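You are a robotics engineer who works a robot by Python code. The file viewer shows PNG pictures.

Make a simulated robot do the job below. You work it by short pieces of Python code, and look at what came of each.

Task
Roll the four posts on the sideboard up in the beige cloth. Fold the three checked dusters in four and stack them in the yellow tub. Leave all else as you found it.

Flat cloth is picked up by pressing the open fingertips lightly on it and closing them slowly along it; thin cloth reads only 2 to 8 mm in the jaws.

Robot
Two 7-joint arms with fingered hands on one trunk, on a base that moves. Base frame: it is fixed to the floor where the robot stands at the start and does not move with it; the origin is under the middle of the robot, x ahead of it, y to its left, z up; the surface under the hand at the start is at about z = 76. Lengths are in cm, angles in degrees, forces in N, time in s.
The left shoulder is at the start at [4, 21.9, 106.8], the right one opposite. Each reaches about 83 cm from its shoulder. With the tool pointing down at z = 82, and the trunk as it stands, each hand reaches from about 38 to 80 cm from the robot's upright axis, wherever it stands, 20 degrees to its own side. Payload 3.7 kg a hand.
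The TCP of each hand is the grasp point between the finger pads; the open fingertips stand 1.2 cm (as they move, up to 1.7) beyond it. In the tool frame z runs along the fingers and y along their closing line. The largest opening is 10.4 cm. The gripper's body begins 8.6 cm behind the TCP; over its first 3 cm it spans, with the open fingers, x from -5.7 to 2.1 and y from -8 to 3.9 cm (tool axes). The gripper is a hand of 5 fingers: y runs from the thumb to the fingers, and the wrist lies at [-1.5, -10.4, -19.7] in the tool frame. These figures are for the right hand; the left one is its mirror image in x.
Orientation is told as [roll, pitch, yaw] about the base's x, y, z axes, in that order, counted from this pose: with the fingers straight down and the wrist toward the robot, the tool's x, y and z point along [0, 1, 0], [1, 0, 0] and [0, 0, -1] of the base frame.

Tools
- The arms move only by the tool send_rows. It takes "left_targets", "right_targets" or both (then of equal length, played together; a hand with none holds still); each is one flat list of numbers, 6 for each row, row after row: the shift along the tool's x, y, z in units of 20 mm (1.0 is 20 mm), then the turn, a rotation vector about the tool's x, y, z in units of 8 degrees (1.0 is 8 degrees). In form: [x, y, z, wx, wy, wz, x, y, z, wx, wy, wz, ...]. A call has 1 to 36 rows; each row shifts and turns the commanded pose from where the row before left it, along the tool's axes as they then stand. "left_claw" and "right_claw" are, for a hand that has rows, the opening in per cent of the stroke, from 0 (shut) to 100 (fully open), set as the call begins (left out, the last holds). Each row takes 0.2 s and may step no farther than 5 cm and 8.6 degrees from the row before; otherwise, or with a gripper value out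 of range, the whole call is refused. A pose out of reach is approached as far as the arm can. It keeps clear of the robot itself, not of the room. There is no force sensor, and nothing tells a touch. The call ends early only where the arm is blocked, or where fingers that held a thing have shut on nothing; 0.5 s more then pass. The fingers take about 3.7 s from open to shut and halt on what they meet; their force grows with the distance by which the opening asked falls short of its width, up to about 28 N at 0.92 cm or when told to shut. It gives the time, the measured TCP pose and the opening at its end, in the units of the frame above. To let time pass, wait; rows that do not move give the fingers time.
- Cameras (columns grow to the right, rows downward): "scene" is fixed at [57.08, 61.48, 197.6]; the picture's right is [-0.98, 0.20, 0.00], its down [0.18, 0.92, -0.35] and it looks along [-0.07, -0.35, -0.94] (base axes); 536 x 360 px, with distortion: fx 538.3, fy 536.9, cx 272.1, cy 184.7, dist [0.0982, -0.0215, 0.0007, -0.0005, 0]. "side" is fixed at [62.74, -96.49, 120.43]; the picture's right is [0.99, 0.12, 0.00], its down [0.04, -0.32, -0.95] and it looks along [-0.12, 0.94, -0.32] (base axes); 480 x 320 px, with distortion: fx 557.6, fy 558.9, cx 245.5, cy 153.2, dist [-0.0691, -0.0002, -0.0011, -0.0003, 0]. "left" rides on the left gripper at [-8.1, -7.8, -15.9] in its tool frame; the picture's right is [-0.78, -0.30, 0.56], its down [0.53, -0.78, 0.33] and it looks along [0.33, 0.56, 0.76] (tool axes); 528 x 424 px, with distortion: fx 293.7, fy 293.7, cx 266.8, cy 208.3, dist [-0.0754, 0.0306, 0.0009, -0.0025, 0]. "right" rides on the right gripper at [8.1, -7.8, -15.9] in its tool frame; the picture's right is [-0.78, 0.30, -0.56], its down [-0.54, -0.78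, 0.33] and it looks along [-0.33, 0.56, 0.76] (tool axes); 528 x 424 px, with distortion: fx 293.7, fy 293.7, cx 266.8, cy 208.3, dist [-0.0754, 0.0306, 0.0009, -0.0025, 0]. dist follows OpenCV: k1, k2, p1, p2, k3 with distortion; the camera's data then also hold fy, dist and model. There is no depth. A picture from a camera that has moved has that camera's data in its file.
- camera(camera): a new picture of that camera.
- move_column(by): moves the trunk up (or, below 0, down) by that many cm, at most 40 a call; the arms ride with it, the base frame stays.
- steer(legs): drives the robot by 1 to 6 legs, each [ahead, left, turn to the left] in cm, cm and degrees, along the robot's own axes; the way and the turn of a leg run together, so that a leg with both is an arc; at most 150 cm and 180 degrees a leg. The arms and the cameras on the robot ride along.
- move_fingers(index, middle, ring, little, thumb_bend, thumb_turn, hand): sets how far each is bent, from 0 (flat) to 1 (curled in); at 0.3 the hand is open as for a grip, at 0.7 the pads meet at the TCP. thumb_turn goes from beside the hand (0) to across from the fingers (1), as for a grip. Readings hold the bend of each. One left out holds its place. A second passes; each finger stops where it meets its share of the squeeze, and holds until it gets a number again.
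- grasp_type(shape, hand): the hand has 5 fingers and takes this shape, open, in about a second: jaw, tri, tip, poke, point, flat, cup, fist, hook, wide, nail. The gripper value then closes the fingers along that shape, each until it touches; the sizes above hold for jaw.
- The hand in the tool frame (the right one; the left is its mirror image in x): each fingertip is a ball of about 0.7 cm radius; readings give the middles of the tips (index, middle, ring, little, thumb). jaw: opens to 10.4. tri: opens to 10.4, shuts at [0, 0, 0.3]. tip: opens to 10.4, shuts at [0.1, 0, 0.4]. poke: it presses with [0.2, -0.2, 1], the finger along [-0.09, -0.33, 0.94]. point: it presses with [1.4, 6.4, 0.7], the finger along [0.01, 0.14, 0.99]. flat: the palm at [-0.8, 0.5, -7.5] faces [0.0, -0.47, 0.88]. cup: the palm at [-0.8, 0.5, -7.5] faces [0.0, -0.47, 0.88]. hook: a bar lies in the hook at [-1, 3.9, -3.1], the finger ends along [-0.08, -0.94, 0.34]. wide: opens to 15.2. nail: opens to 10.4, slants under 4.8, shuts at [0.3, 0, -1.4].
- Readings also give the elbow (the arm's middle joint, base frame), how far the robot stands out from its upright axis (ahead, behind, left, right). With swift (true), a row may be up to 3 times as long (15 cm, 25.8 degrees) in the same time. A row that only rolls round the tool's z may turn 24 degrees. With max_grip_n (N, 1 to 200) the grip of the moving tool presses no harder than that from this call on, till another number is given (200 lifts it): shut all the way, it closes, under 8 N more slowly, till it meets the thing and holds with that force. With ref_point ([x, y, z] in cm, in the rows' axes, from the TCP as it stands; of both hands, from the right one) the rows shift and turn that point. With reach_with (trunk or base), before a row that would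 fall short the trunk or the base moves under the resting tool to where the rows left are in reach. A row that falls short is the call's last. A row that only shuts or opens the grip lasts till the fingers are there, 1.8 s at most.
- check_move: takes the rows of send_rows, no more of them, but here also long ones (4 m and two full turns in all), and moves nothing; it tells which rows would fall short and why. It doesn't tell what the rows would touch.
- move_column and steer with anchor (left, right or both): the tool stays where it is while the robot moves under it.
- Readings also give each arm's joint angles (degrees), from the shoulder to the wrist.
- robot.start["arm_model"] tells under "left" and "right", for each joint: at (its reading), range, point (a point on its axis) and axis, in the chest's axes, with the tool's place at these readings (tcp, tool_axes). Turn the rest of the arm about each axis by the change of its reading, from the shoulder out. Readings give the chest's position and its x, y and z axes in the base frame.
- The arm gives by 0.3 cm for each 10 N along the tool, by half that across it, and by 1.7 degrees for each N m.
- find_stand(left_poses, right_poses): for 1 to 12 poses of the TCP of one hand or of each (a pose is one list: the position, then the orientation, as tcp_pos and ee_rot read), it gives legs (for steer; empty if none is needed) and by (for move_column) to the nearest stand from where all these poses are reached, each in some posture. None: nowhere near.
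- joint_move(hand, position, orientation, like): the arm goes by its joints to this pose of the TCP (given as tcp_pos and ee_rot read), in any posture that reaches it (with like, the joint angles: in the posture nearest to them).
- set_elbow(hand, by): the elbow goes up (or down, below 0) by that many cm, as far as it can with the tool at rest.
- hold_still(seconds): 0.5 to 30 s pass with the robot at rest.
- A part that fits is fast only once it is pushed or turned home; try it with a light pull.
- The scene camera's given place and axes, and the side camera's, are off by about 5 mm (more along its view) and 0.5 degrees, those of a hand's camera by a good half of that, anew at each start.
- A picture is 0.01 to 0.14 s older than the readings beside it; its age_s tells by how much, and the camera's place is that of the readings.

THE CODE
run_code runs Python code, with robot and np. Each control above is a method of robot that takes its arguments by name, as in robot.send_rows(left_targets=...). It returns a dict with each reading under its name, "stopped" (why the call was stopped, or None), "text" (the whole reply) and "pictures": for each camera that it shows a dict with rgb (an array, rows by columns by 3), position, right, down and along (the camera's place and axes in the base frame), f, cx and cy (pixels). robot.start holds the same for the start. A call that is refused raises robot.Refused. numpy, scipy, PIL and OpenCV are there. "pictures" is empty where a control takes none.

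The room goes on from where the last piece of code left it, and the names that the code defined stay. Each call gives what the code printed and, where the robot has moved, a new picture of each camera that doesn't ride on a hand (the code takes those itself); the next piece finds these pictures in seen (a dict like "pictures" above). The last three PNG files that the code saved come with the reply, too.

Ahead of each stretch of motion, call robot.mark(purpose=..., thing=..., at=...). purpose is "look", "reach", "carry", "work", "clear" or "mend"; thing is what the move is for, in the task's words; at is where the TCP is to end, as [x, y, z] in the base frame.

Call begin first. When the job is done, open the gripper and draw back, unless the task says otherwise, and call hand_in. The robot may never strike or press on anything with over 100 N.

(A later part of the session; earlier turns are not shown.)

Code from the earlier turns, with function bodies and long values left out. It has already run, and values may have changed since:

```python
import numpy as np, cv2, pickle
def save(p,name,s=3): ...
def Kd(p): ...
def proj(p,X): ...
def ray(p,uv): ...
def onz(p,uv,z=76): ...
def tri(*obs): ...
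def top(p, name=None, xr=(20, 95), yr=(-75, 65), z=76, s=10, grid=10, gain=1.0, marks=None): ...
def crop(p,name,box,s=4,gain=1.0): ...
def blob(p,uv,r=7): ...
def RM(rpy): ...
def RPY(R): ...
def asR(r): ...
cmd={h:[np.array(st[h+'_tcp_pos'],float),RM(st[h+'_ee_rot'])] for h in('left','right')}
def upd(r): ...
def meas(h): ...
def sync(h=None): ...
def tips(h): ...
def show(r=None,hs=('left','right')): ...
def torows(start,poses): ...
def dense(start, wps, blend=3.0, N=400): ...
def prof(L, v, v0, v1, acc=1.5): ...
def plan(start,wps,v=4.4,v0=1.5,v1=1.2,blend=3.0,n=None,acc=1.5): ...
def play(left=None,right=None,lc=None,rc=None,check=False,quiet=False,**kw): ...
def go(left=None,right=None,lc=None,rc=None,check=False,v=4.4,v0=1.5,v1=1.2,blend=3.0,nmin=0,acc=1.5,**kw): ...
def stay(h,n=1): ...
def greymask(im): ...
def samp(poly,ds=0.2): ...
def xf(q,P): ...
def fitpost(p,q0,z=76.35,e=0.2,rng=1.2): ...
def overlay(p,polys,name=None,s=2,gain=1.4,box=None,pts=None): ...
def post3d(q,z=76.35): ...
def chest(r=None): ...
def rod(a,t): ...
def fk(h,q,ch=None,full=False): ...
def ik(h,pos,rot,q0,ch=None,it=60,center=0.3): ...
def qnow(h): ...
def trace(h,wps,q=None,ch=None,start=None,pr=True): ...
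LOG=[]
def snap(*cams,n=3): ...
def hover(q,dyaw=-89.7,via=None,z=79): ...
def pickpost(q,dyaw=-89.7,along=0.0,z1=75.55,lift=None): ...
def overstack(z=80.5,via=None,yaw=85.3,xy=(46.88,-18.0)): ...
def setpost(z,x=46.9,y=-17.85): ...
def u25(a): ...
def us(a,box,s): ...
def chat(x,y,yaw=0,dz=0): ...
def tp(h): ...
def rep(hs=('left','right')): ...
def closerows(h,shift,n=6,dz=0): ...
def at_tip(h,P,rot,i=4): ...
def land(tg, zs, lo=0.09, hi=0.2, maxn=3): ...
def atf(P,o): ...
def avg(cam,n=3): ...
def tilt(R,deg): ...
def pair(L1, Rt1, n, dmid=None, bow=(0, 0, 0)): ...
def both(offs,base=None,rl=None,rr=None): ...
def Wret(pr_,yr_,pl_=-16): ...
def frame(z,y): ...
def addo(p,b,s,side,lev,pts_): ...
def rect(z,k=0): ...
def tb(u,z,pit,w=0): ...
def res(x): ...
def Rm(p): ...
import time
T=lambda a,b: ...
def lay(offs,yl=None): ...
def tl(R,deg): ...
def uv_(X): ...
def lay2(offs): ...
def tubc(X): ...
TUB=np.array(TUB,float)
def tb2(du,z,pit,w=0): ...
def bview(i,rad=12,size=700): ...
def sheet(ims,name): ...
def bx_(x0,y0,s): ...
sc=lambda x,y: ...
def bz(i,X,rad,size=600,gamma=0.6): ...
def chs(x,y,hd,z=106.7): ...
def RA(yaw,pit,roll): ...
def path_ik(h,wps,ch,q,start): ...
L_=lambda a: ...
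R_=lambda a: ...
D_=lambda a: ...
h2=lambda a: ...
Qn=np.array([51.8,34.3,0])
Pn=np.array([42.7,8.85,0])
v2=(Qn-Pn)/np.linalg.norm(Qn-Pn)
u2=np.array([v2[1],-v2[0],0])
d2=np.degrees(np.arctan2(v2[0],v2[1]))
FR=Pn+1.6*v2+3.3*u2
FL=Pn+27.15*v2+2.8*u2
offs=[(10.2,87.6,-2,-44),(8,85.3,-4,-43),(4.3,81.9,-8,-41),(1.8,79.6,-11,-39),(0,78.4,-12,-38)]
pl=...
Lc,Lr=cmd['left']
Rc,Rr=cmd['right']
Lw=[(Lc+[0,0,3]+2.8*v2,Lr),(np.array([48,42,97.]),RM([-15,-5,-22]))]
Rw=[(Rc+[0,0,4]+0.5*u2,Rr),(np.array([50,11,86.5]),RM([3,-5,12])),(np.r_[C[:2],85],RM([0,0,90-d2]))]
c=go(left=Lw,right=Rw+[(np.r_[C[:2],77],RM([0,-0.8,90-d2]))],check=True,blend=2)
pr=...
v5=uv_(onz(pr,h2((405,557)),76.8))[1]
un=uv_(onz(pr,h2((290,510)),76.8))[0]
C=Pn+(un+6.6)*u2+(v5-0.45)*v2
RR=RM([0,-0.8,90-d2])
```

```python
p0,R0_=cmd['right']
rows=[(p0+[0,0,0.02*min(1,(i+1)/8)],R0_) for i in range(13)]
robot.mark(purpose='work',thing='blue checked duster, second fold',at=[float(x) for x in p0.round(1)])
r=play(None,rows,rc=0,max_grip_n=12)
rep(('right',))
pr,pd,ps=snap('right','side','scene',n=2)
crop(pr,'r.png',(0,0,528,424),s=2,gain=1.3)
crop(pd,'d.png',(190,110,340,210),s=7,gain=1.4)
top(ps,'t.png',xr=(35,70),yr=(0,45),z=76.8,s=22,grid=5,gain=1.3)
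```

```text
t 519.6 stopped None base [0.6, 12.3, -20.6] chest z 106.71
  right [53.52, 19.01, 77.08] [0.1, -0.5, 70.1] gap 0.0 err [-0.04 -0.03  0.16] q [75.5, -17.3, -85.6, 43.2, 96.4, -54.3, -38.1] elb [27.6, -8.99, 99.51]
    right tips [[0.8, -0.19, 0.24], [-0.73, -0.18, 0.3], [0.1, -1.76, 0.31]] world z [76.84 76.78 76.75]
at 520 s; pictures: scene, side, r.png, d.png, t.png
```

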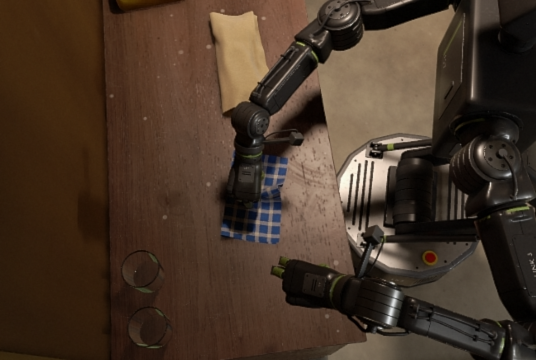

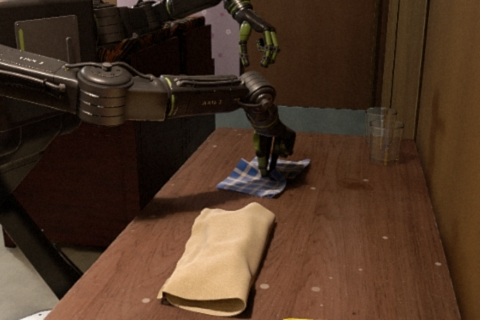

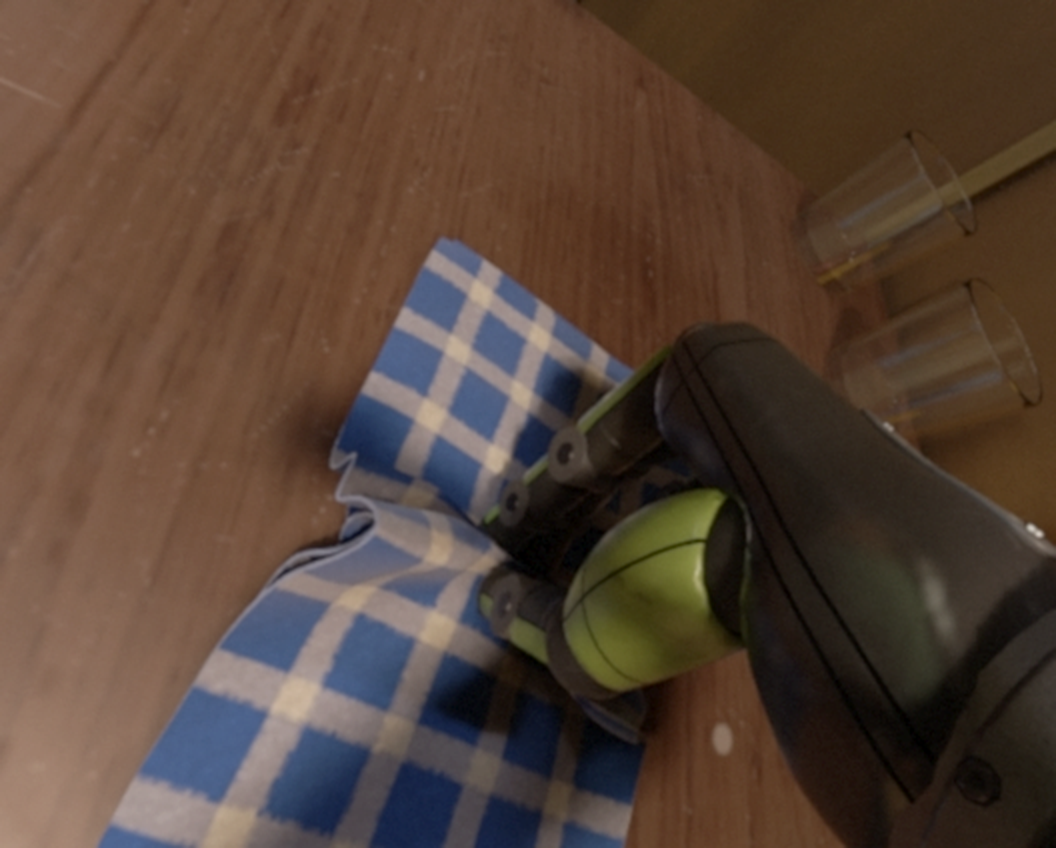

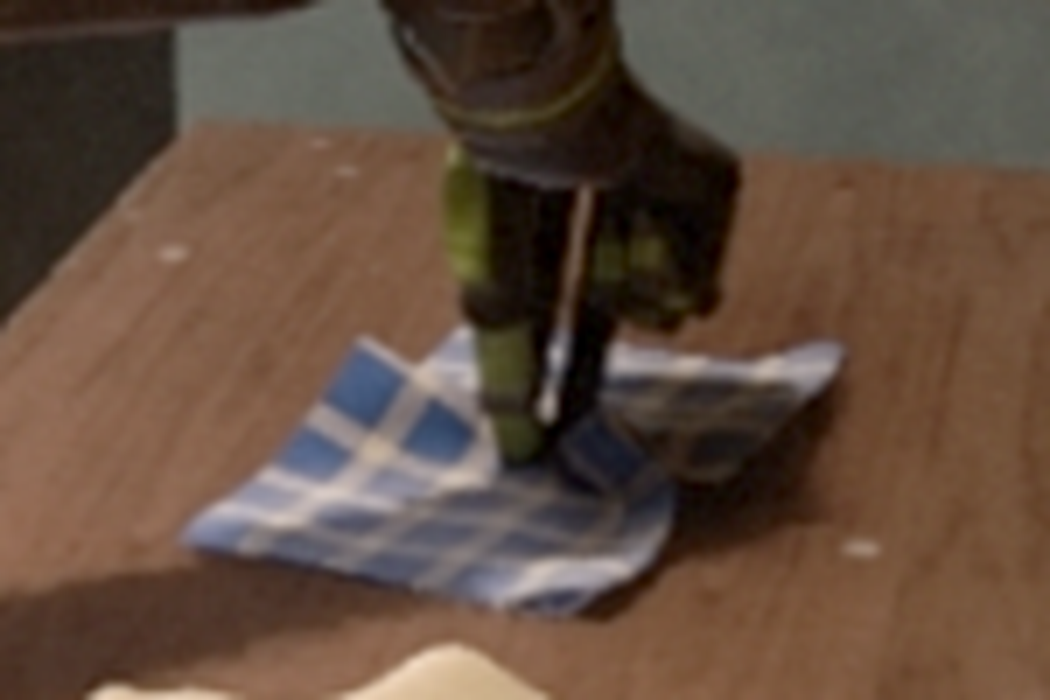

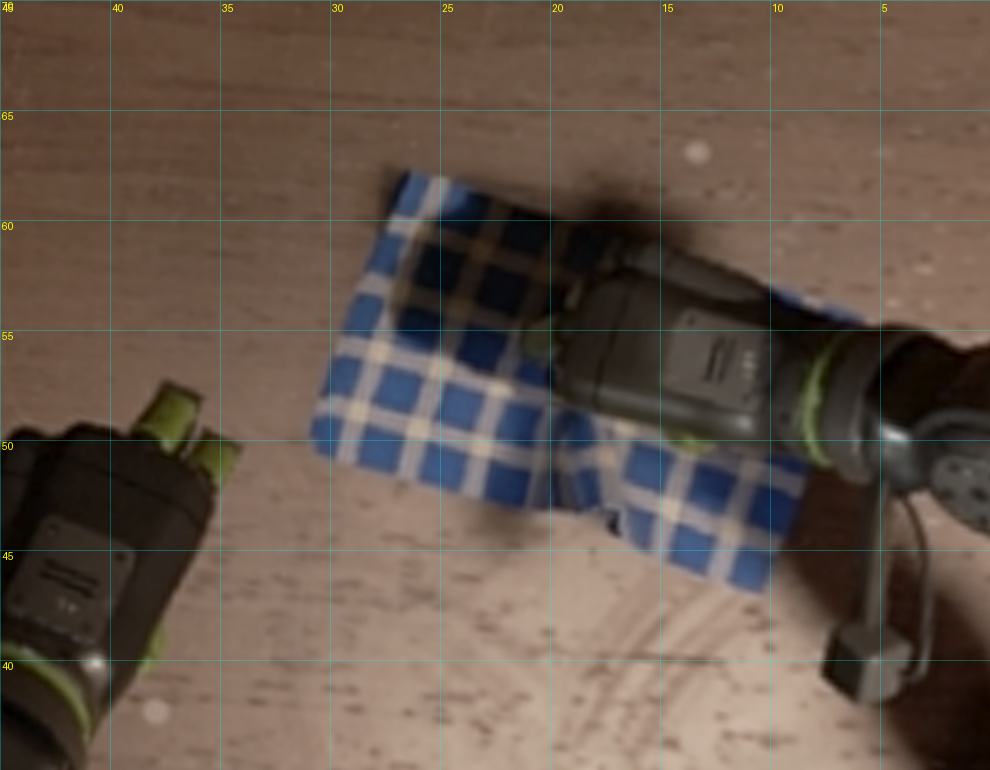

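```python
p0,R0_=cmd['right']
robot.mark(purpose='work',thing='blue checked duster, second fold',at=[53.5,16.5,95])
r=go(right=[(p0+[0,0,11],R0_),(np.array([53.5,16.5,95]),RM([0,-1,63]))],v=2.4,v0=0.8,blend=2)
time.sleep(1)
pr,pd,pl=snap('right','side','left',n=2)
crop(pr,'r.png',(100,100,428,424),s=3,gain=1.5)
crop(pd,'d.png',(190,40,340,190),s=6,gain=1.5)
crop(pl,'l.png',(264,0,528,424),s=2.5,gain=1.3)
```

```text
t 521.9 stopped None base [0.6, 12.3, -20.6] chest z 106.67
  right [53.47, 16.41, 94.95] [0.1, -1.0, 63.0] gap 0.0 err [-0.03 -0.09 -0.05] q [96.7, -9.7, -83.9, 55.9, 104.9, -61.6, -19.7] elb [28.02, -13.49, 110.62]
at 524 s; pictures: scene, side, r.png, d.png, l.png
```

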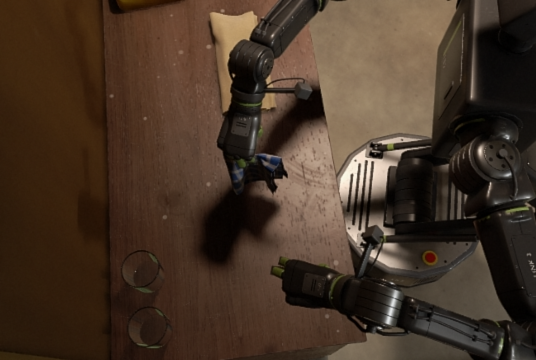

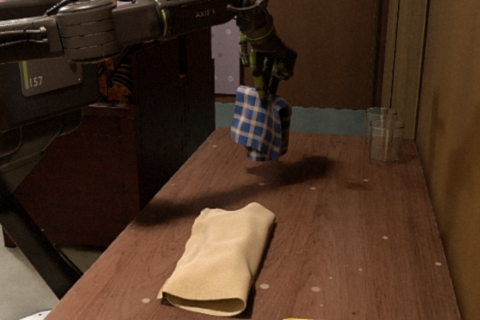

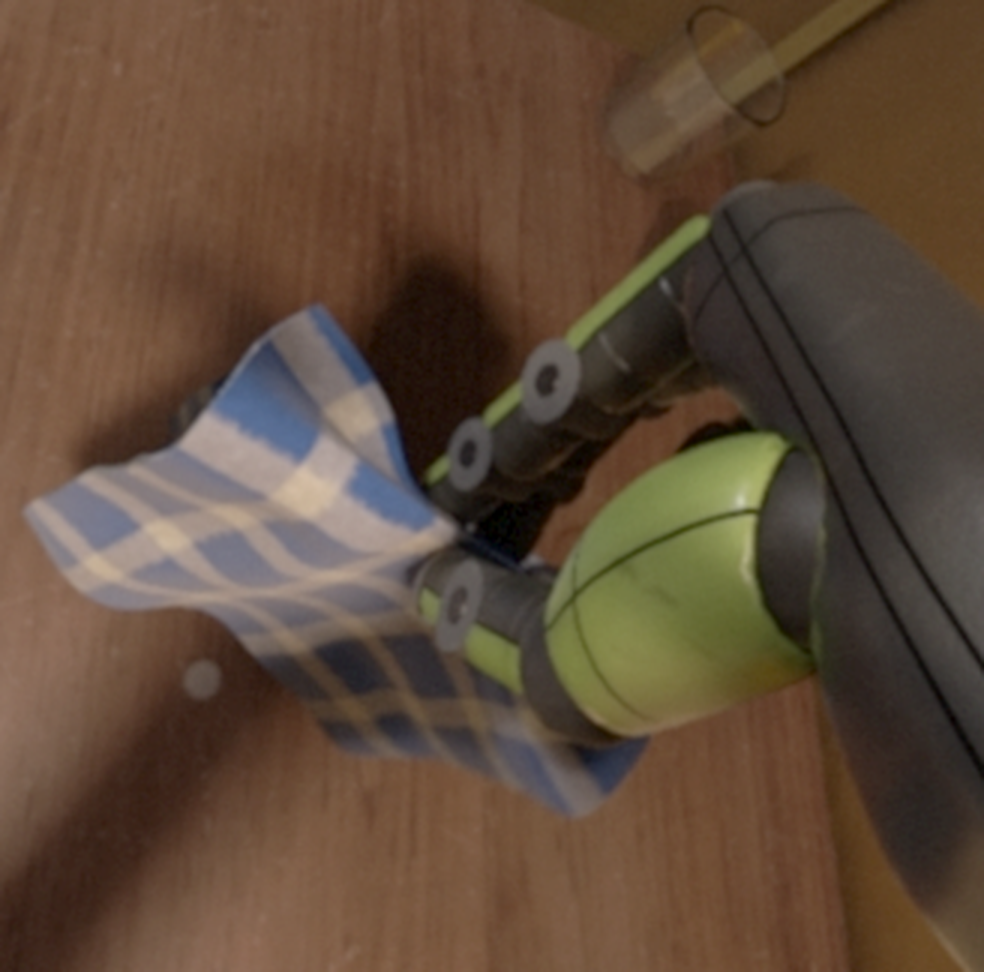

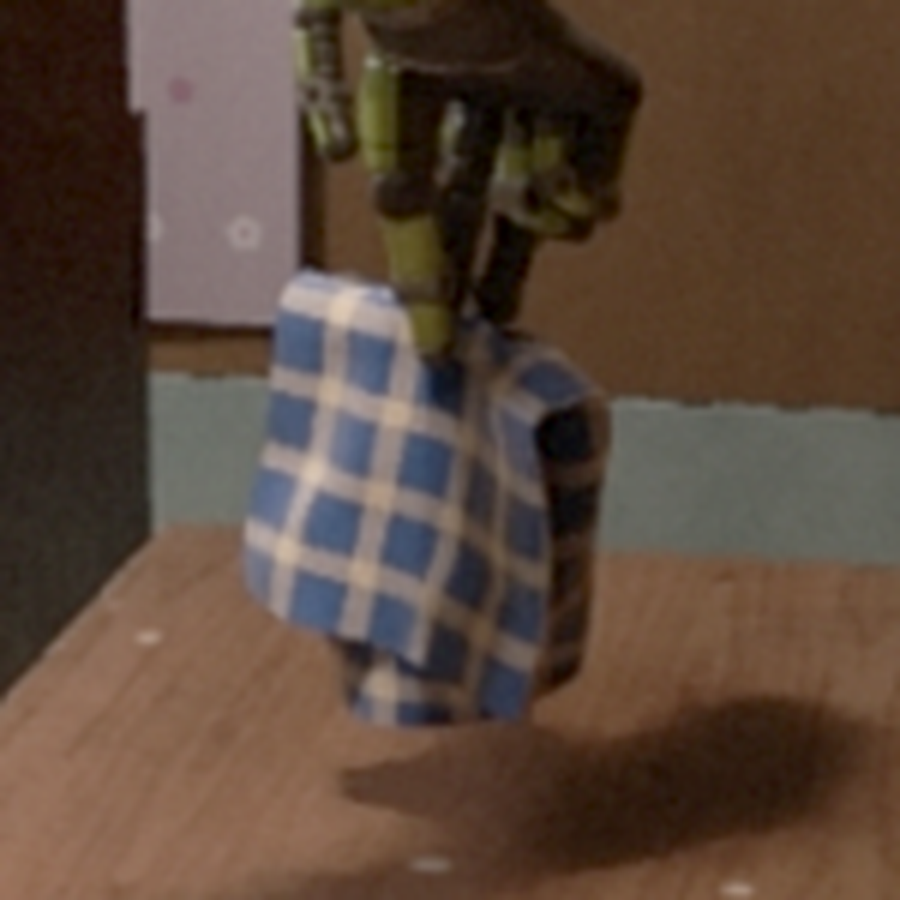

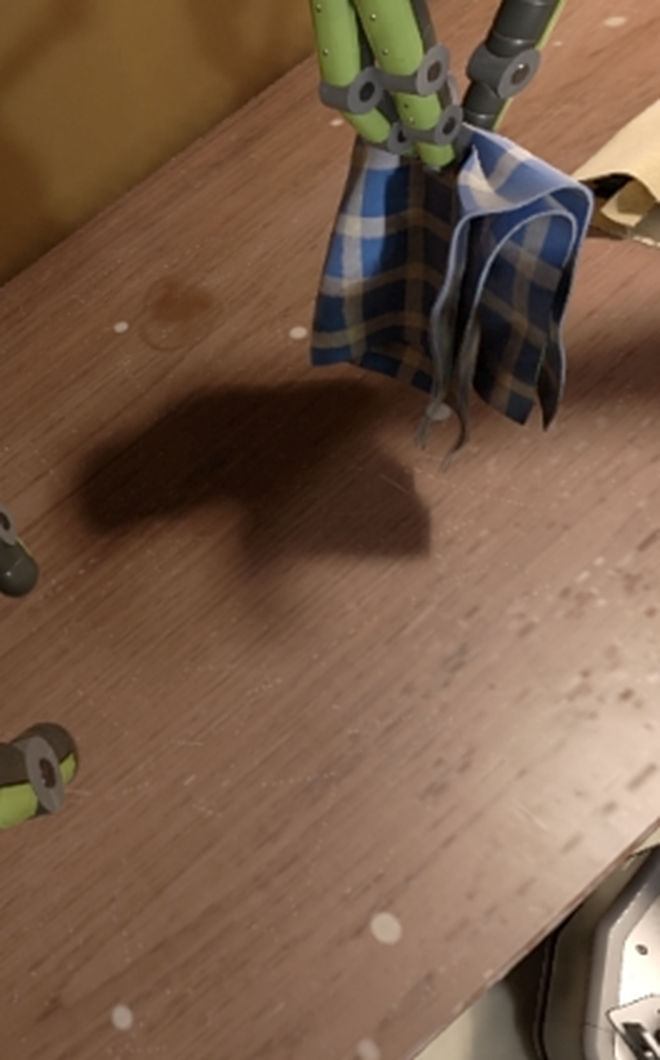

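```python
pr,pd,pl,ps=snap('right','side','left','scene',n=5)
bl=(370,30,520,200); bs=(215,135,300,205); bd=(215,70,305,175)
crop(pl,'l.png',bl,s=6,gain=1.7)
crop(ps,'s.png',bs,s=11,gain=2.2)
crop(pd,'d.png',bd,s=9,gain=1.8)
```

```text
at 524 s; pictures: l.png, s.png, d.png
```

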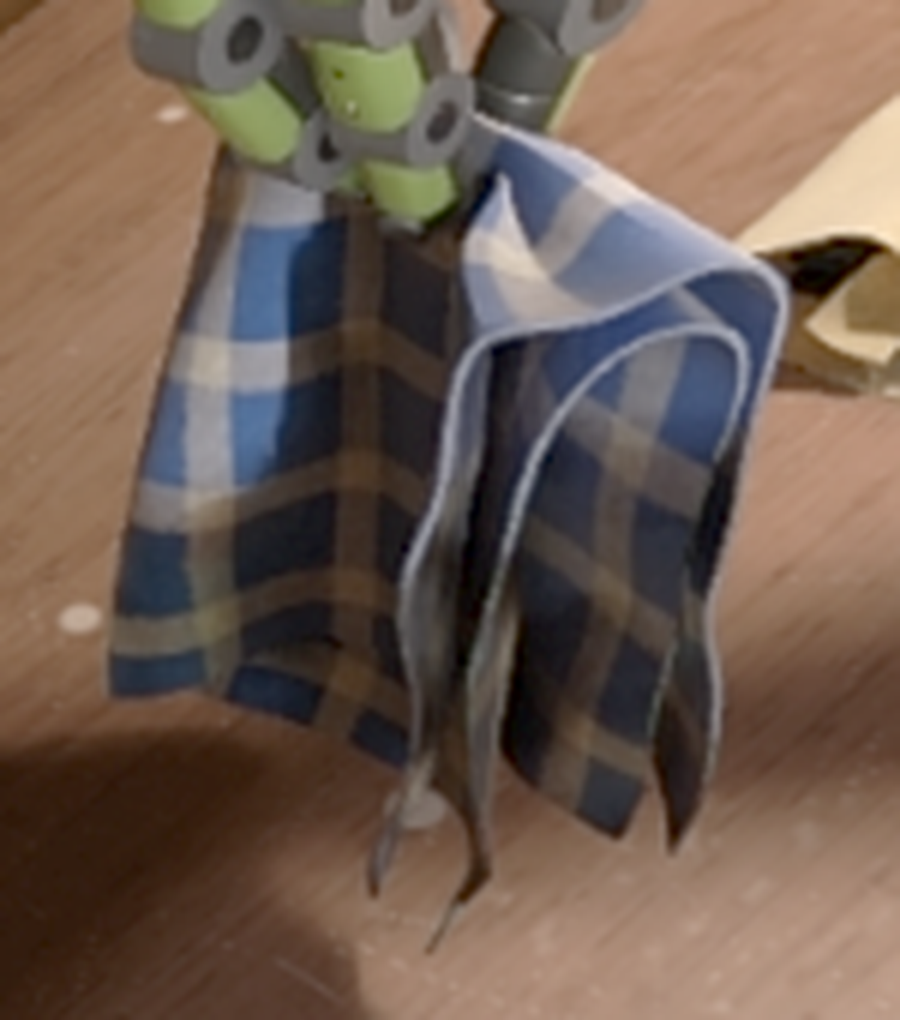

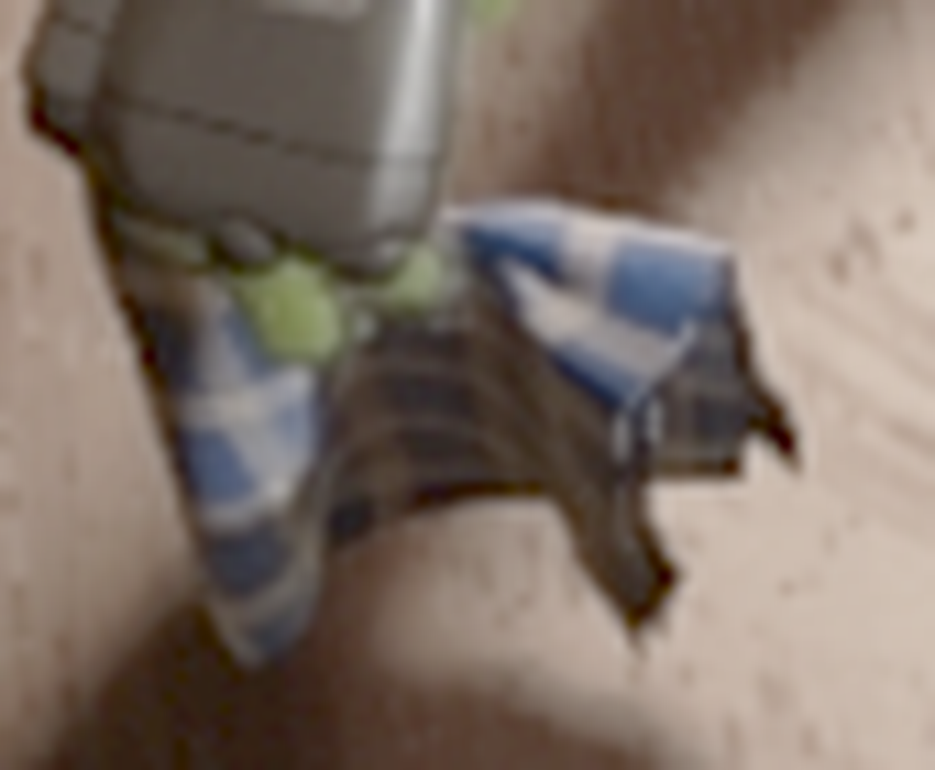

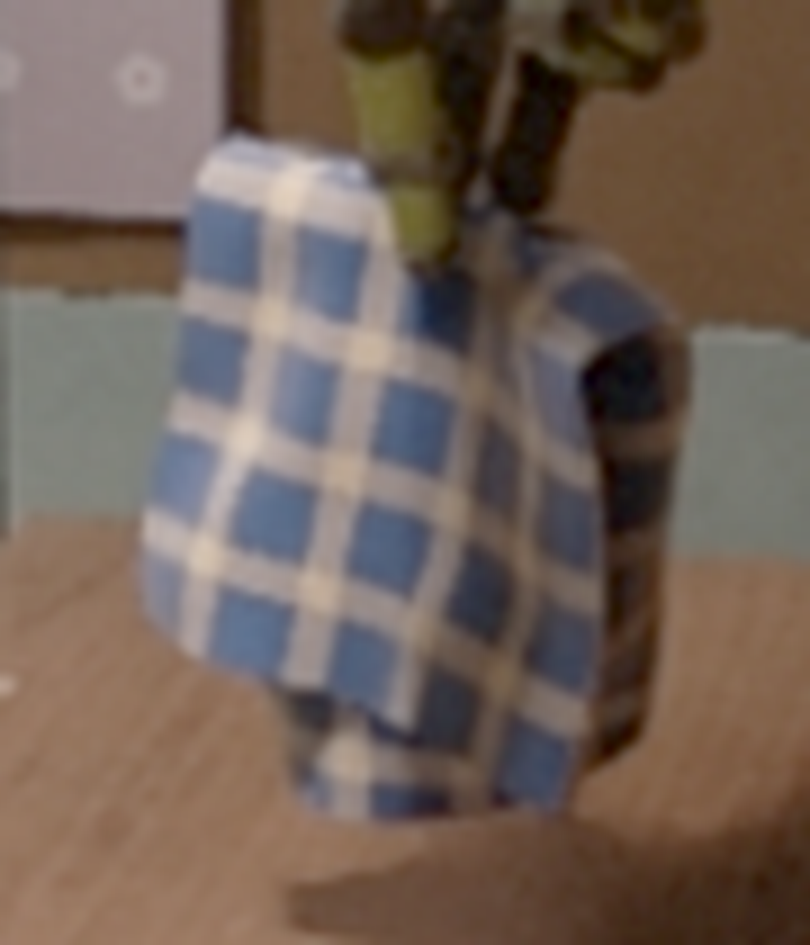

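```python
L_=lambda a:(pl,us(a,bl,6)); S_=lambda a:(ps,us(a,bs,11)); D_=lambda a:(pd,us(a,bd,9)); R_=lambda a:(pr,us(a,(100,100,428,424),3))
Rp,Rr=cmd['right']
for k,o in {'far fold':[L_((110,695)),S_((250,670))],'far open in':[L_((430,953)),S_((640,650))],'far open out':[L_((372,895)),S_((640,630))],
 'near open out':[L_((673,855)),S_((797,468)),R_((25,510))],'near open in':[L_((622,838)),S_((742,478))],'near fold':[R_((578,815)),D_((565,810))],'near mid':[R_((335,745)),D_((410,730))],
 'far mid':[L_((340,725)),S_((450,500))]}.items():
    X,e=tri(*o); print(k,X,e,((X-Rp)@Rr).round(1))
# height of the stack in the tub from earlier pictures
for i in range(len(LOG)-1,0,-1):
    if LOG[i][0]=='right' and abs(LOG[i][2]['time_s']-451.9)<0.3: pt=LOG[i][1]; break
for i in range(len(LOG)-1,0,-1):
    if LOG[i][0]=='left' and abs(LOG[i][2]['time_s']-502.4)<0.6: pt2=LOG[i][1]; break
bt=(50,100,330,380)
a,b,c_=[onz(pt,us(x,bt,4),78.8) for x in [(527,427),(395,680),(748,568)]]
print(np.linalg.norm(a-b)/3,np.linalg.norm(a-c_)/3,pt['position'])
```

```text
far fold [56.76 19.92 83.07] [0.0, 0.0] [-1.4  4.3 12. ]
far open in [48.67 20.13 80.21] [0.08, 0.08] [ 6.   0.8 14.8]
far open out [49.05 21.19 83.37] [0.5, 0.5] [ 6.1  2.  11.7]
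near open out [45.34 18.39 84.18] [0.29, 0.42, 0.22] [ 8.1 -2.2 10.8]
near open in [46.27 18.24 83.77] [0.28, 0.28] [ 7.2 -1.9 11.2]
near fold [58.48  7.94 85.55] [3.1, 3.1] [-8.3 -5.5  9.4]
near mid [53.17 11.29 84.57] [1.04, 1.04] [-2.1 -5.  10.3]
far mid [52.33 17.34 82.65] [0.53, 0.53] [ 1.4  0.  12.4]
2.906711865584859 2.790535561651353 [ 55.43 -44.39 110.47]
at 524 s; pictures: none, as the robot has not moved
```

```python
robot.mark(purpose='carry',thing='blue checked duster to the yellow tub',at=[65.5,-51.8,82])
Rw=[(np.array([53,0,99.]),RM([0,-2,38])),(np.array([50,-41,100.5]),RM([0,-4,-22]))]
c=go(right=Rw,v=3.6,blend=4,check=True)
if 'short' not in c['text']:
    r=go(right=Rw,v=3.6,blend=5,acc=0.9)
    r=robot.steer(legs=[[2.7,-35.6,25.6]]); upd(r); sync(); show()
    time.sleep(1.5)
    pr,pd=snap('right','side',n=3)
    overlay(pr,[rect(82.2)],'r.png',s=2,gain=1.2)
```

```text
every row is in reach
right fingertips at the last pose, as now bent (base frame): [[50.1, -40.2, 100.1], [49.5, -41.8, 100.0], [48.2, -43.1, 107.0], [47.7, -44.2, 107.5], [48.3, -40.4, 100.0]]
t 528.4 stopped None base [0.6, 12.3, -20.6] chest z 106.74
  right [49.89, -41.13, 100.45] [-0.2, -3.8, -21.9] gap 0.0 err [-0.11 -0.13 -0.05] q [108.5, 47.2, -96.9, 70.8, 81.4, -63.6, 27.7] elb [9.59, -37.71, 113.9]
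t 531.3 stopped None base [-1.53, -23.07, 5.5] chest z 106.74
  left [28.35, 24.27, 97.23] [-14.9, -5.1, 4.0] gap 3.7 err [0. 0. 0.] q [99.5, 111.5, -79.8, 117.3, 105.1, -65.0, 8.8] elb [-11.99, 28.41, 105.48]
  right [66.44, -49.48, 100.42] [0.0, -3.8, 4.1] gap 0.0 err [0. 0. 0.] q [108.4, 47.0, -96.8, 70.5, 81.6, -63.6, 27.7] elb [28.69, -64.12, 113.9]
at 533 s; pictures: scene, side, r.png
```

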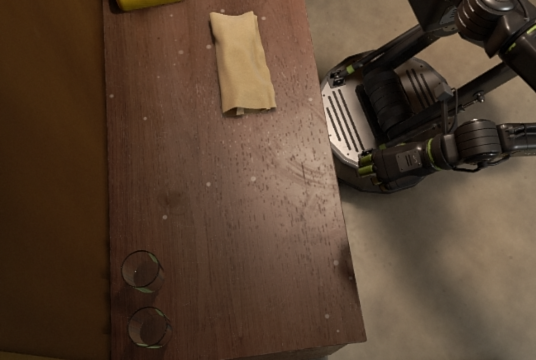

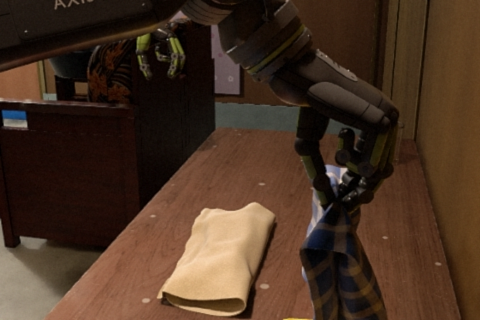

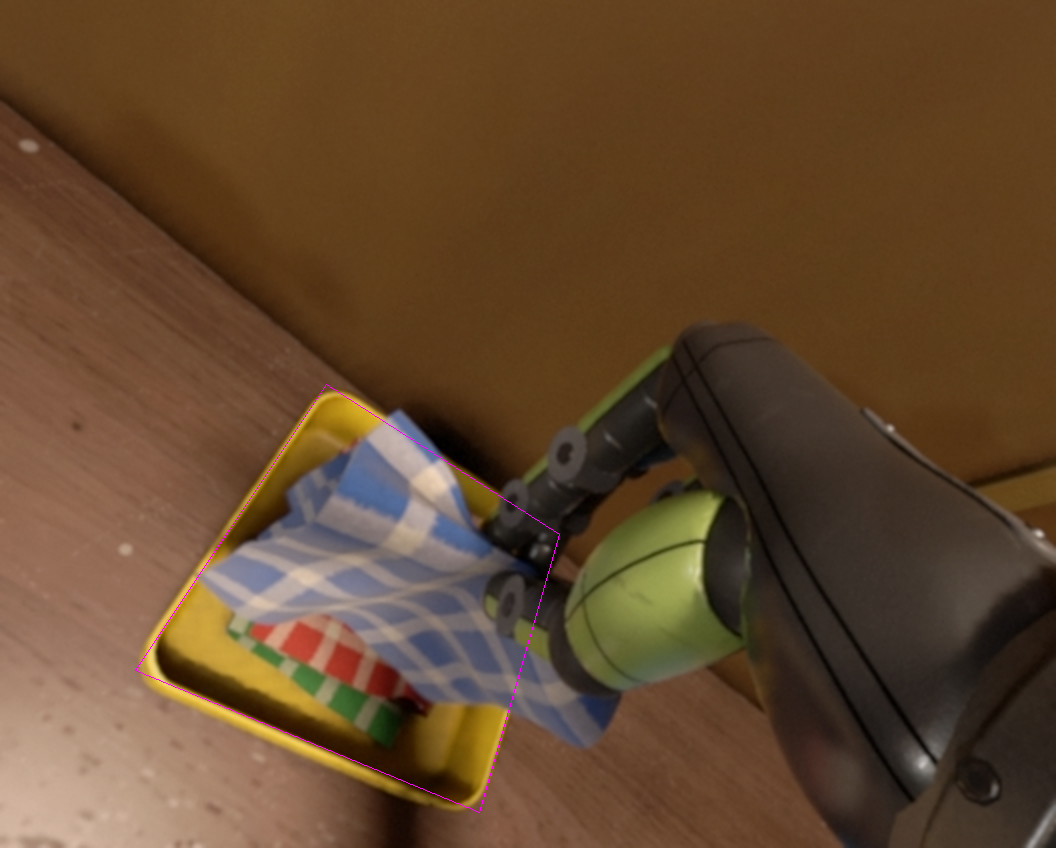

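```python
crop(pd,'d.png',(270,150,420,320),s=5,gain=1.8)
crop(pr,'r.png',(60,180,330,420),s=4,gain=1.3)
Rp,Rr=cmd['right']
cs,sn=np.cos(np.radians(TUB[2])),np.sin(np.radians(TUB[2]))
print('tcp',tubc(Rp))
for nm,a,zs in [('near open',(197,577),(89.5,)),('near mid',(345,622),(89.5,)),('near 3/4',(430,703),(89,90)),('near fold?',(588,747),(89,93,97)),('far open',(288,497),(87,88.5))]:
    print(nm,[(z,tubc(onz(pr,h2(a),z))) for z in zs])
for a in [(252,632),(425,705)]: print('red',tubc(onz(pr,h2(a),78.3)))
print(tri((pr,h2((252,632))),(pt,us((295,725),bt,4))),tri((pr,h2((226,630))),(pt,us((242,718),bt,4))))
```

```text
tcp [-3.   2.2]
near open [(89.5, array([-6.1, 10. ]))]
near mid [(89.5, array([-5.1,  3.8]))]
near 3/4 [(89, array([-6.5, -1.6])), (90, array([-6.7, -1.2]))]
near fold? [(89, array([ -5.3, -11.1])), (93, array([-6.3, -7.9])), (97, array([-7.3, -4.7]))]
far open [(87, array([-0.4,  8.4])), (88.5, array([-1. ,  8.5]))]
red [-5.   5.6]
red [-4.6 -6.1]
(array([ 64.43, -46.24,  76.9 ]), [0.16, 0.16]) (array([ 63.93, -44.99,  76.68]), [0.09, 0.09])
at 533 s; pictures: d.png, r.png
```

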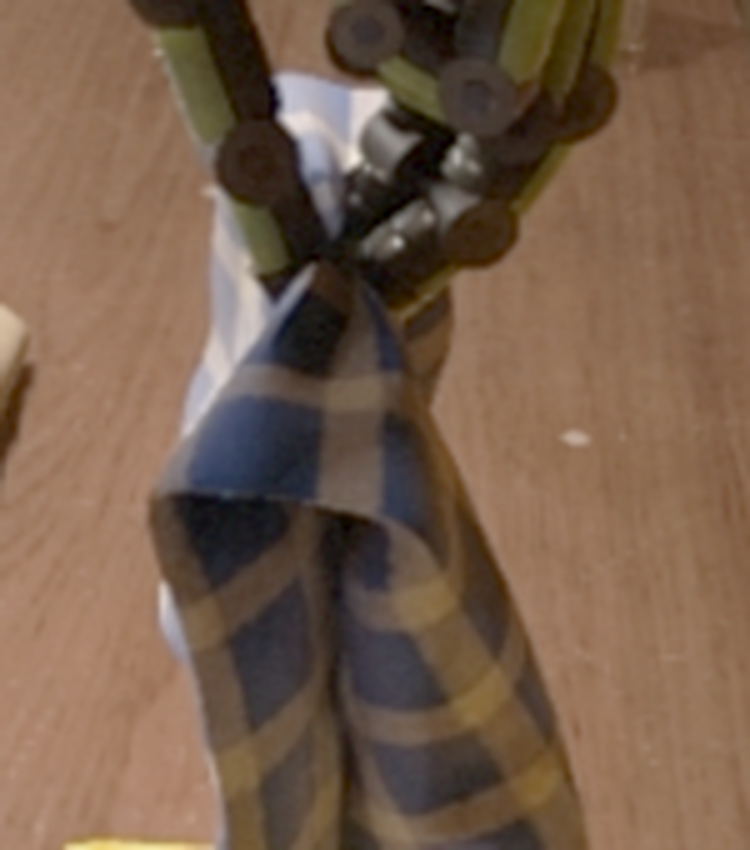

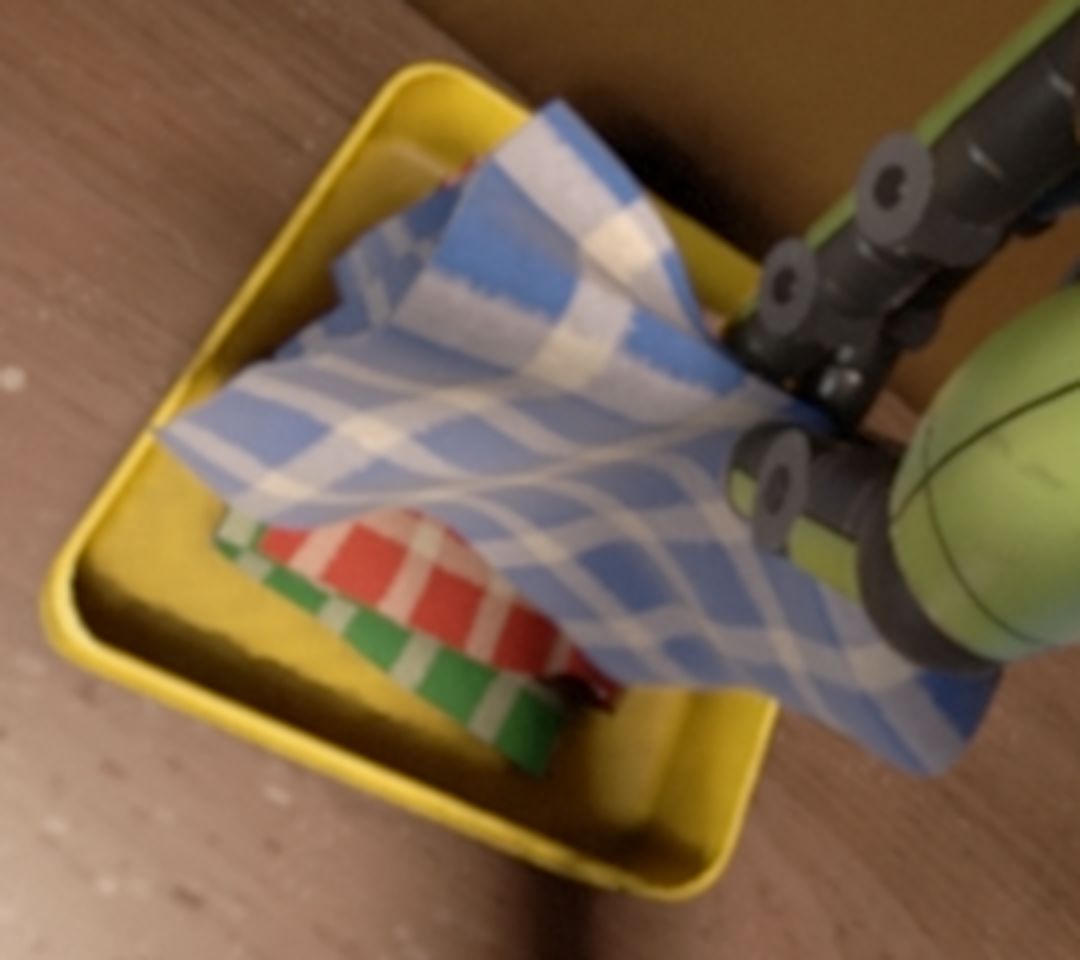

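```python
def tb3(du,z,pit,w=0,rl=0): return (np.array([TUB[0]+du*cs-w*sn,TUB[1]+du*sn+w*cs,z]),RM([rl,pit,TUB[2]]))
W1=[tb3(0.0,96.5,-6,-0.3,-6),tb3(0.8,92.8,-10,-0.6,-8),tb3(5.3,91.4,-24,-0.6,-8)]
c=go(right=W1+[tb3(6.5,89,-24,-0.6,-8),tb3(0,86,0,-0.3,-8),tb3(-5,80.5,15,0,-8)],v=2,blend=1.5,check=True)
if 'short' not in c['text']:
    robot.mark(purpose='carry',thing='blue checked duster into the yellow tub',at=[float(x) for x in tb3(-5,80.5,15)[0].round(1)])
    r=go(right=W1,v=2.0,blend=1.5)
    pr,pd=snap('right','side',n=2)
    crop(pr,'r.png',(0,150,400,424),s=3,gain=1.4)
    crop(pd,'d.png',(300,200,480,320),s=5,gain=1.6)
```

```text
every row is in reach
right fingertips at the last pose, as now bent (base frame): [[64.2, -51.0, 80.2], [64.4, -52.6, 80.3], [66.0, -53.2, 87.3], [66.2, -54.3, 87.9], [62.8, -52.0, 80.7]]
t 535.4 stopped None base [-1.53, -23.07, 5.5] chest z 106.68
  right [74.9, -51.72, 91.41] [-7.9, -23.8, 3.5] gap 0.0 err [0.02 0.07 0.01] q [95.1, 45.0, -102.1, 67.3, 47.8, -36.5, 50.4] elb [30.39, -63.11, 108.4]
at 536 s; pictures: scene, side, r.png, d.png
```

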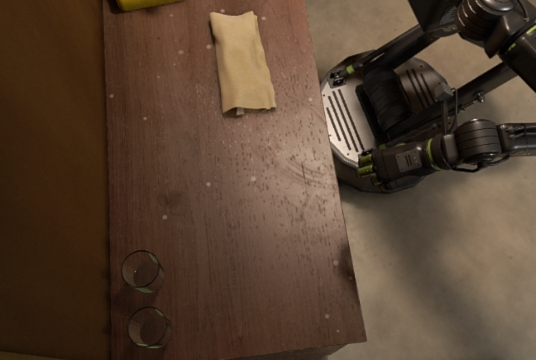

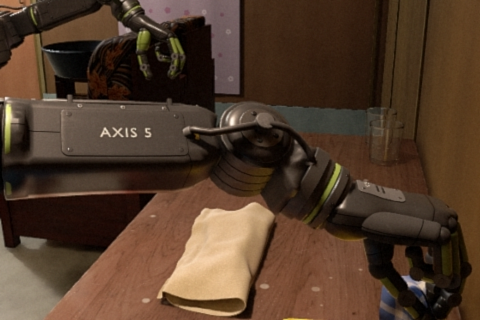

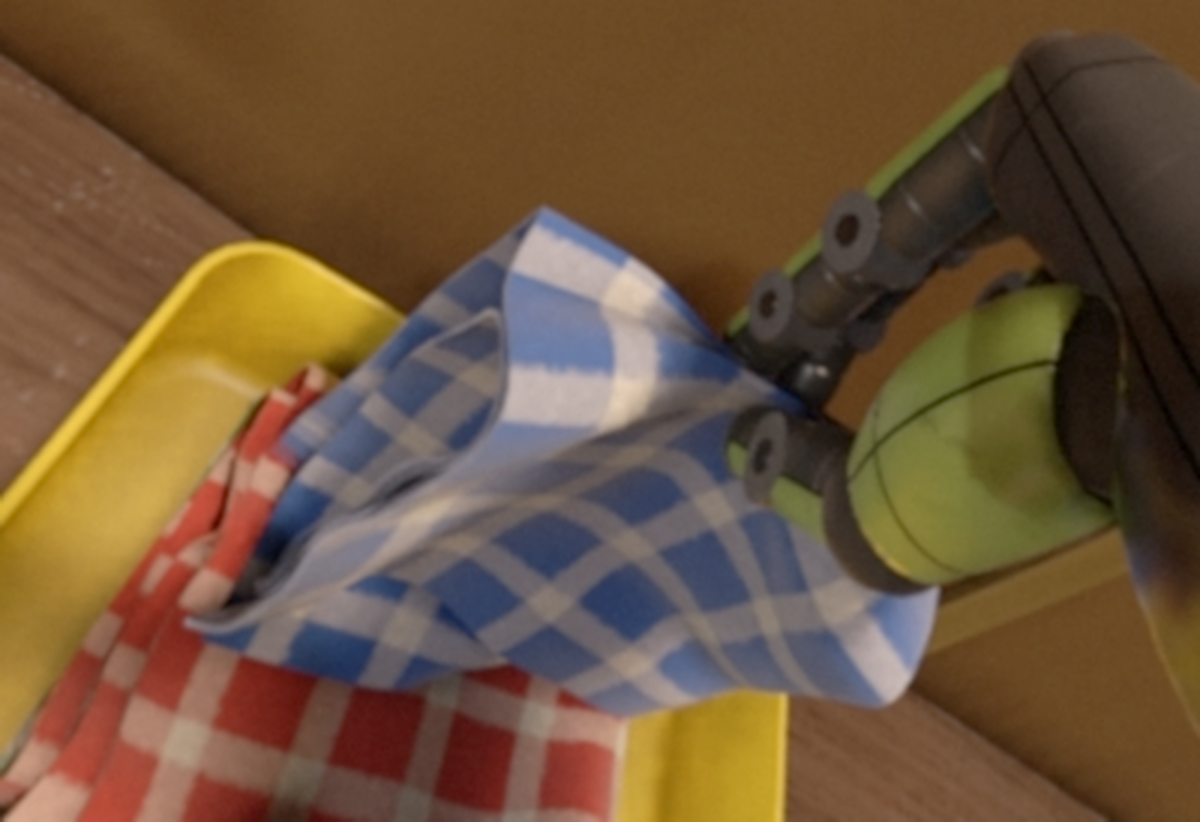

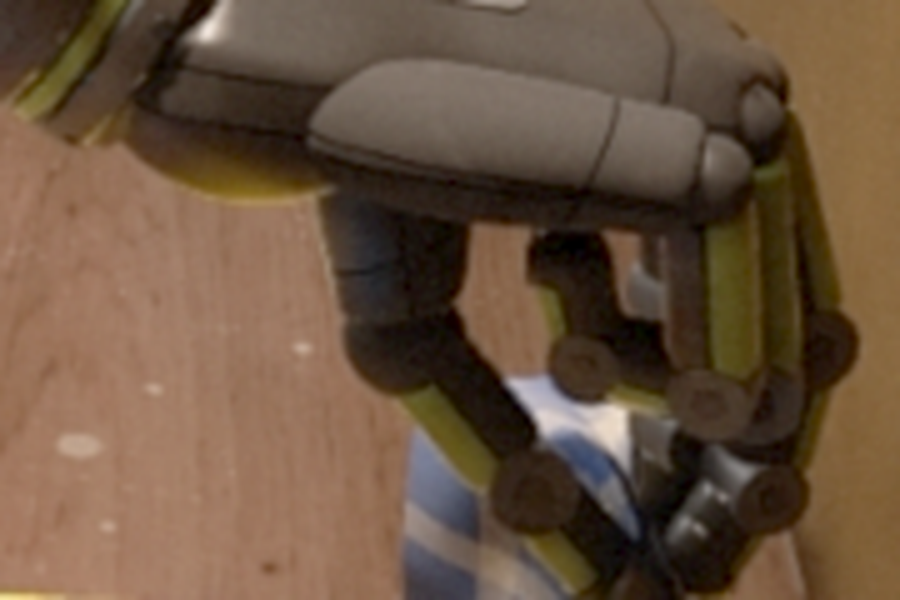

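```python
bb=(0,150,400,424)
for nm,a,zs in [('near open',(190,622),(80,81)),('near 2',(390,688),(80,81)),('near mid',(510,665),(80,81)),('near fold',(620,717),(80,81)),('far open out',(280,440),(79,80)),('far open in',(258,550),(78,79)),('red far corner',(312,368),(78,79))]:
    print(nm,[(z,tubc(onz(pr,us(a,bb,3),z))) for z in zs])
print(pr['position'],tubc(pr['position']))
print(tri((pr,us((312,368),bb,3)),(pt,us((530,322),bt,4))))
for a in [(190,737),(537,720),(305,770)]: print(tubc(onz(pr,us(a,bb,3),77.6)))
for a in [(480,505),(720,645),(565,550)]: print('pt',tubc(onz(pt,us(a,bt,4),77.6)))
```

```text
near open [(80, array([0.8, 5.7])), (81, array([0.4, 5.9]))]
near 2 [(80, array([1., 1.])), (81, array([0.6, 1.5]))]
near mid [(80, array([ 2.5, -1.8])), (81, array([ 2. , -1.3]))]
near fold [(80, array([ 2.3, -5.5])), (81, array([ 1.8, -4.8]))]
far open out [(79, array([5.9, 5.7])), (80, array([5.3, 5.9]))]
far open in [(78, array([3.7, 4.7])), (79, array([3.2, 4.9]))]
red far corner [(78, array([9. , 5.7])), (79, array([8.2, 5.9]))]
[ 61.2  -42.2  101.65] [-7.8  9.8]
(array([ 76.26, -44.88,  80.95]), [0.17, 0.17])
[-0.4  4. ]
[ 2.5 -4.4]
[-0.3  1.4]
pt [3.  4.4]
pt [ 3.  -4.4]
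pt [3.2 1.5]
at 536 s; pictures: none, as the robot has not moved
```

```python
for a in [(0,55),(250,238)]: print('wall',tubc(onz(pr,us(a,bb,3),76.3)))
pq=[p for c_,p,rd in LOG if c_=='right' and 531<rd['time_s']<534][-1]
for a in [(0,100),(350,390),(760,712)]: print('wall',tubc(onz(pq,h2(a),76.3)))
Pp,Rq=tb3(8.3,91,-26,-0.3,-8)
for nm,x in [('knuckle',[0,4.1,-3.5]),('knuckle2',[0,4.1,-6]),('back',[-2,3.9,-8.6]),('tip',[0,1.5,0.3])]: print(nm,tubc(Pp+Rq@np.array(x)))
```

```text
wall [14.4 17.6]
wall [13.3  9.1]
wall [18.  37.6]
wall [13.8  8.1]
wall [  7.9 -42. ]
knuckle [10.5  0.2]
knuckle2 [9.4 0.5]
back [ 7.9 -1.1]
tip [ 9.8 -0.3]
at 536 s; pictures: none, as the robot has not moved
```

```python
W1=[tb3(6.6,93.4,-25,-0.2,-8),tb3(8.3,93.2,-26,-0.1,-8),tb3(8.2,90.4,-24,-0.1,-8)]
r=go(right=W1,v=1.6,blend=1.0,v0=0.9,v1=0.8)
pr=snap('right',n=3); pr=pr[0] if isinstance(pr,(list,tuple)) else pr
crop(pr,'r.png',bb,s=3,gain=1.5)
```

```text
t 538.3 stopped None base [-1.53, -23.07, 5.5] chest z 106.68
  right [77.8, -51.07, 90.39] [-8.0, -24.2, 3.6] gap 0.0 err [ 0.05  0.05 -0.01] q [92.3, 38.7, -100.7, 56.0, 51.3, -32.6, 45.2] elb [32.3, -60.21, 107.4]
at 539 s; pictures: scene, side, r.png
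```

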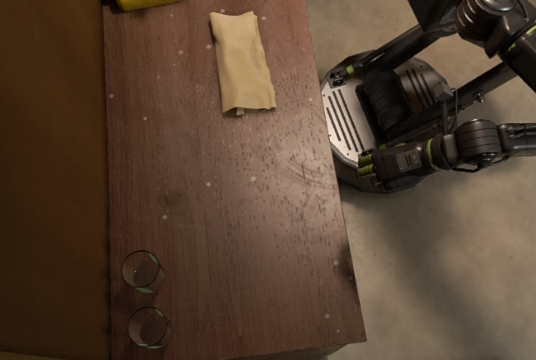

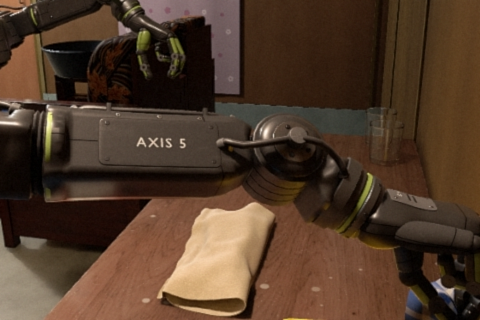

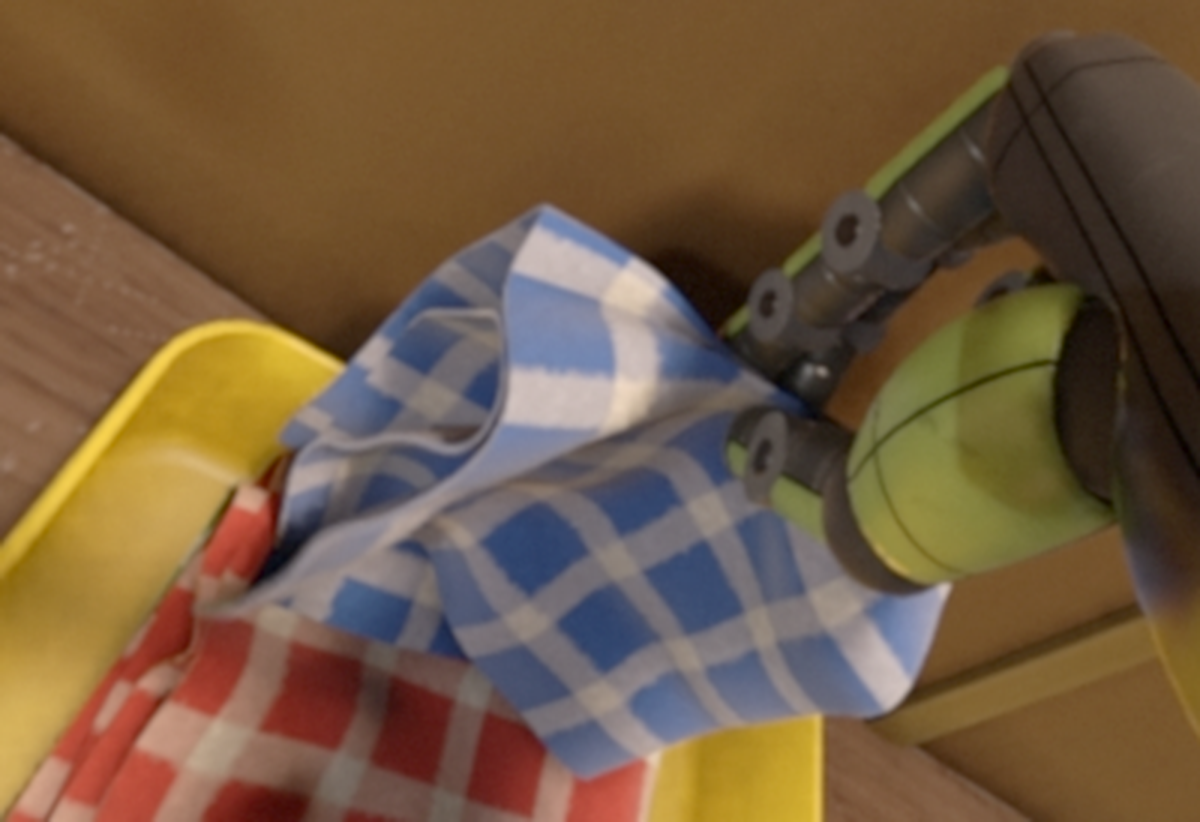

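```python
for nm,a,zs in [('near open',(200,612),(79,80)),('near mid',(465,658),(79,80)),('near fold',(585,778),(79,80)),('far open out',(280,440),(79,81))]:
    print(nm,[(z,tubc(onz(pr,us(a,bb,3),z))) for z in zs])
W2=[tb3(4.5,89.6,-12,-0.1,-7),tb3(0,87.2,2,0,-6),tb3(-3.6,84.2,12,0,-5),tb3(-5.3,82.3,17,0,-4)]
c=go(right=W2,v=1.7,blend=1.5,check=True)
if 'short' not in c['text']:
    r=go(right=W2,v=1.7,blend=1.5,v1=0.8)
    pr=snap('right',n=3); pr=pr[0] if isinstance(pr,(list,tuple)) else pr
    crop(pr,'r.png',(0,0,528,424),s=2,gain=1.4)
    top(pr,'t.png',xr=(55,85),yr=(-66,-36),z=79.5,s=30,grid=5,gain=1.3)
```

```text
near open [(79, array([4., 6.])), (80, array([3.6, 6.2]))]
near mid [(79, array([ 5.2, -0.1])), (80, array([4.7, 0.3]))]
near fold [(79, array([ 3.5, -4.3])), (80, array([ 3.1, -3.6]))]
far open out [(79, array([8.3, 6.3])), (81, array([7. , 6.7]))]
every row is in reach
right fingertips at the last pose, as now bent (base frame): [[63.9, -51.0, 82.0], [64.1, -52.5, 82.0], [66.0, -53.7, 88.9], [66.1, -54.9, 89.5], [62.5, -52.0, 82.6]]
t 542.1 stopped None base [-1.53, -23.07, 5.5] chest z 106.5
  right [64.26, -51.68, 82.3] [-4.1, 16.9, 3.4] gap 0.0 err [-0.01  0.13  0.  ] q [93.8, 39.7, -103.3, 56.0, 88.6, -64.5, 18.4] elb [32.11, -60.62, 107.81]
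at 542 s; pictures: scene, side, r.png, t.png
```

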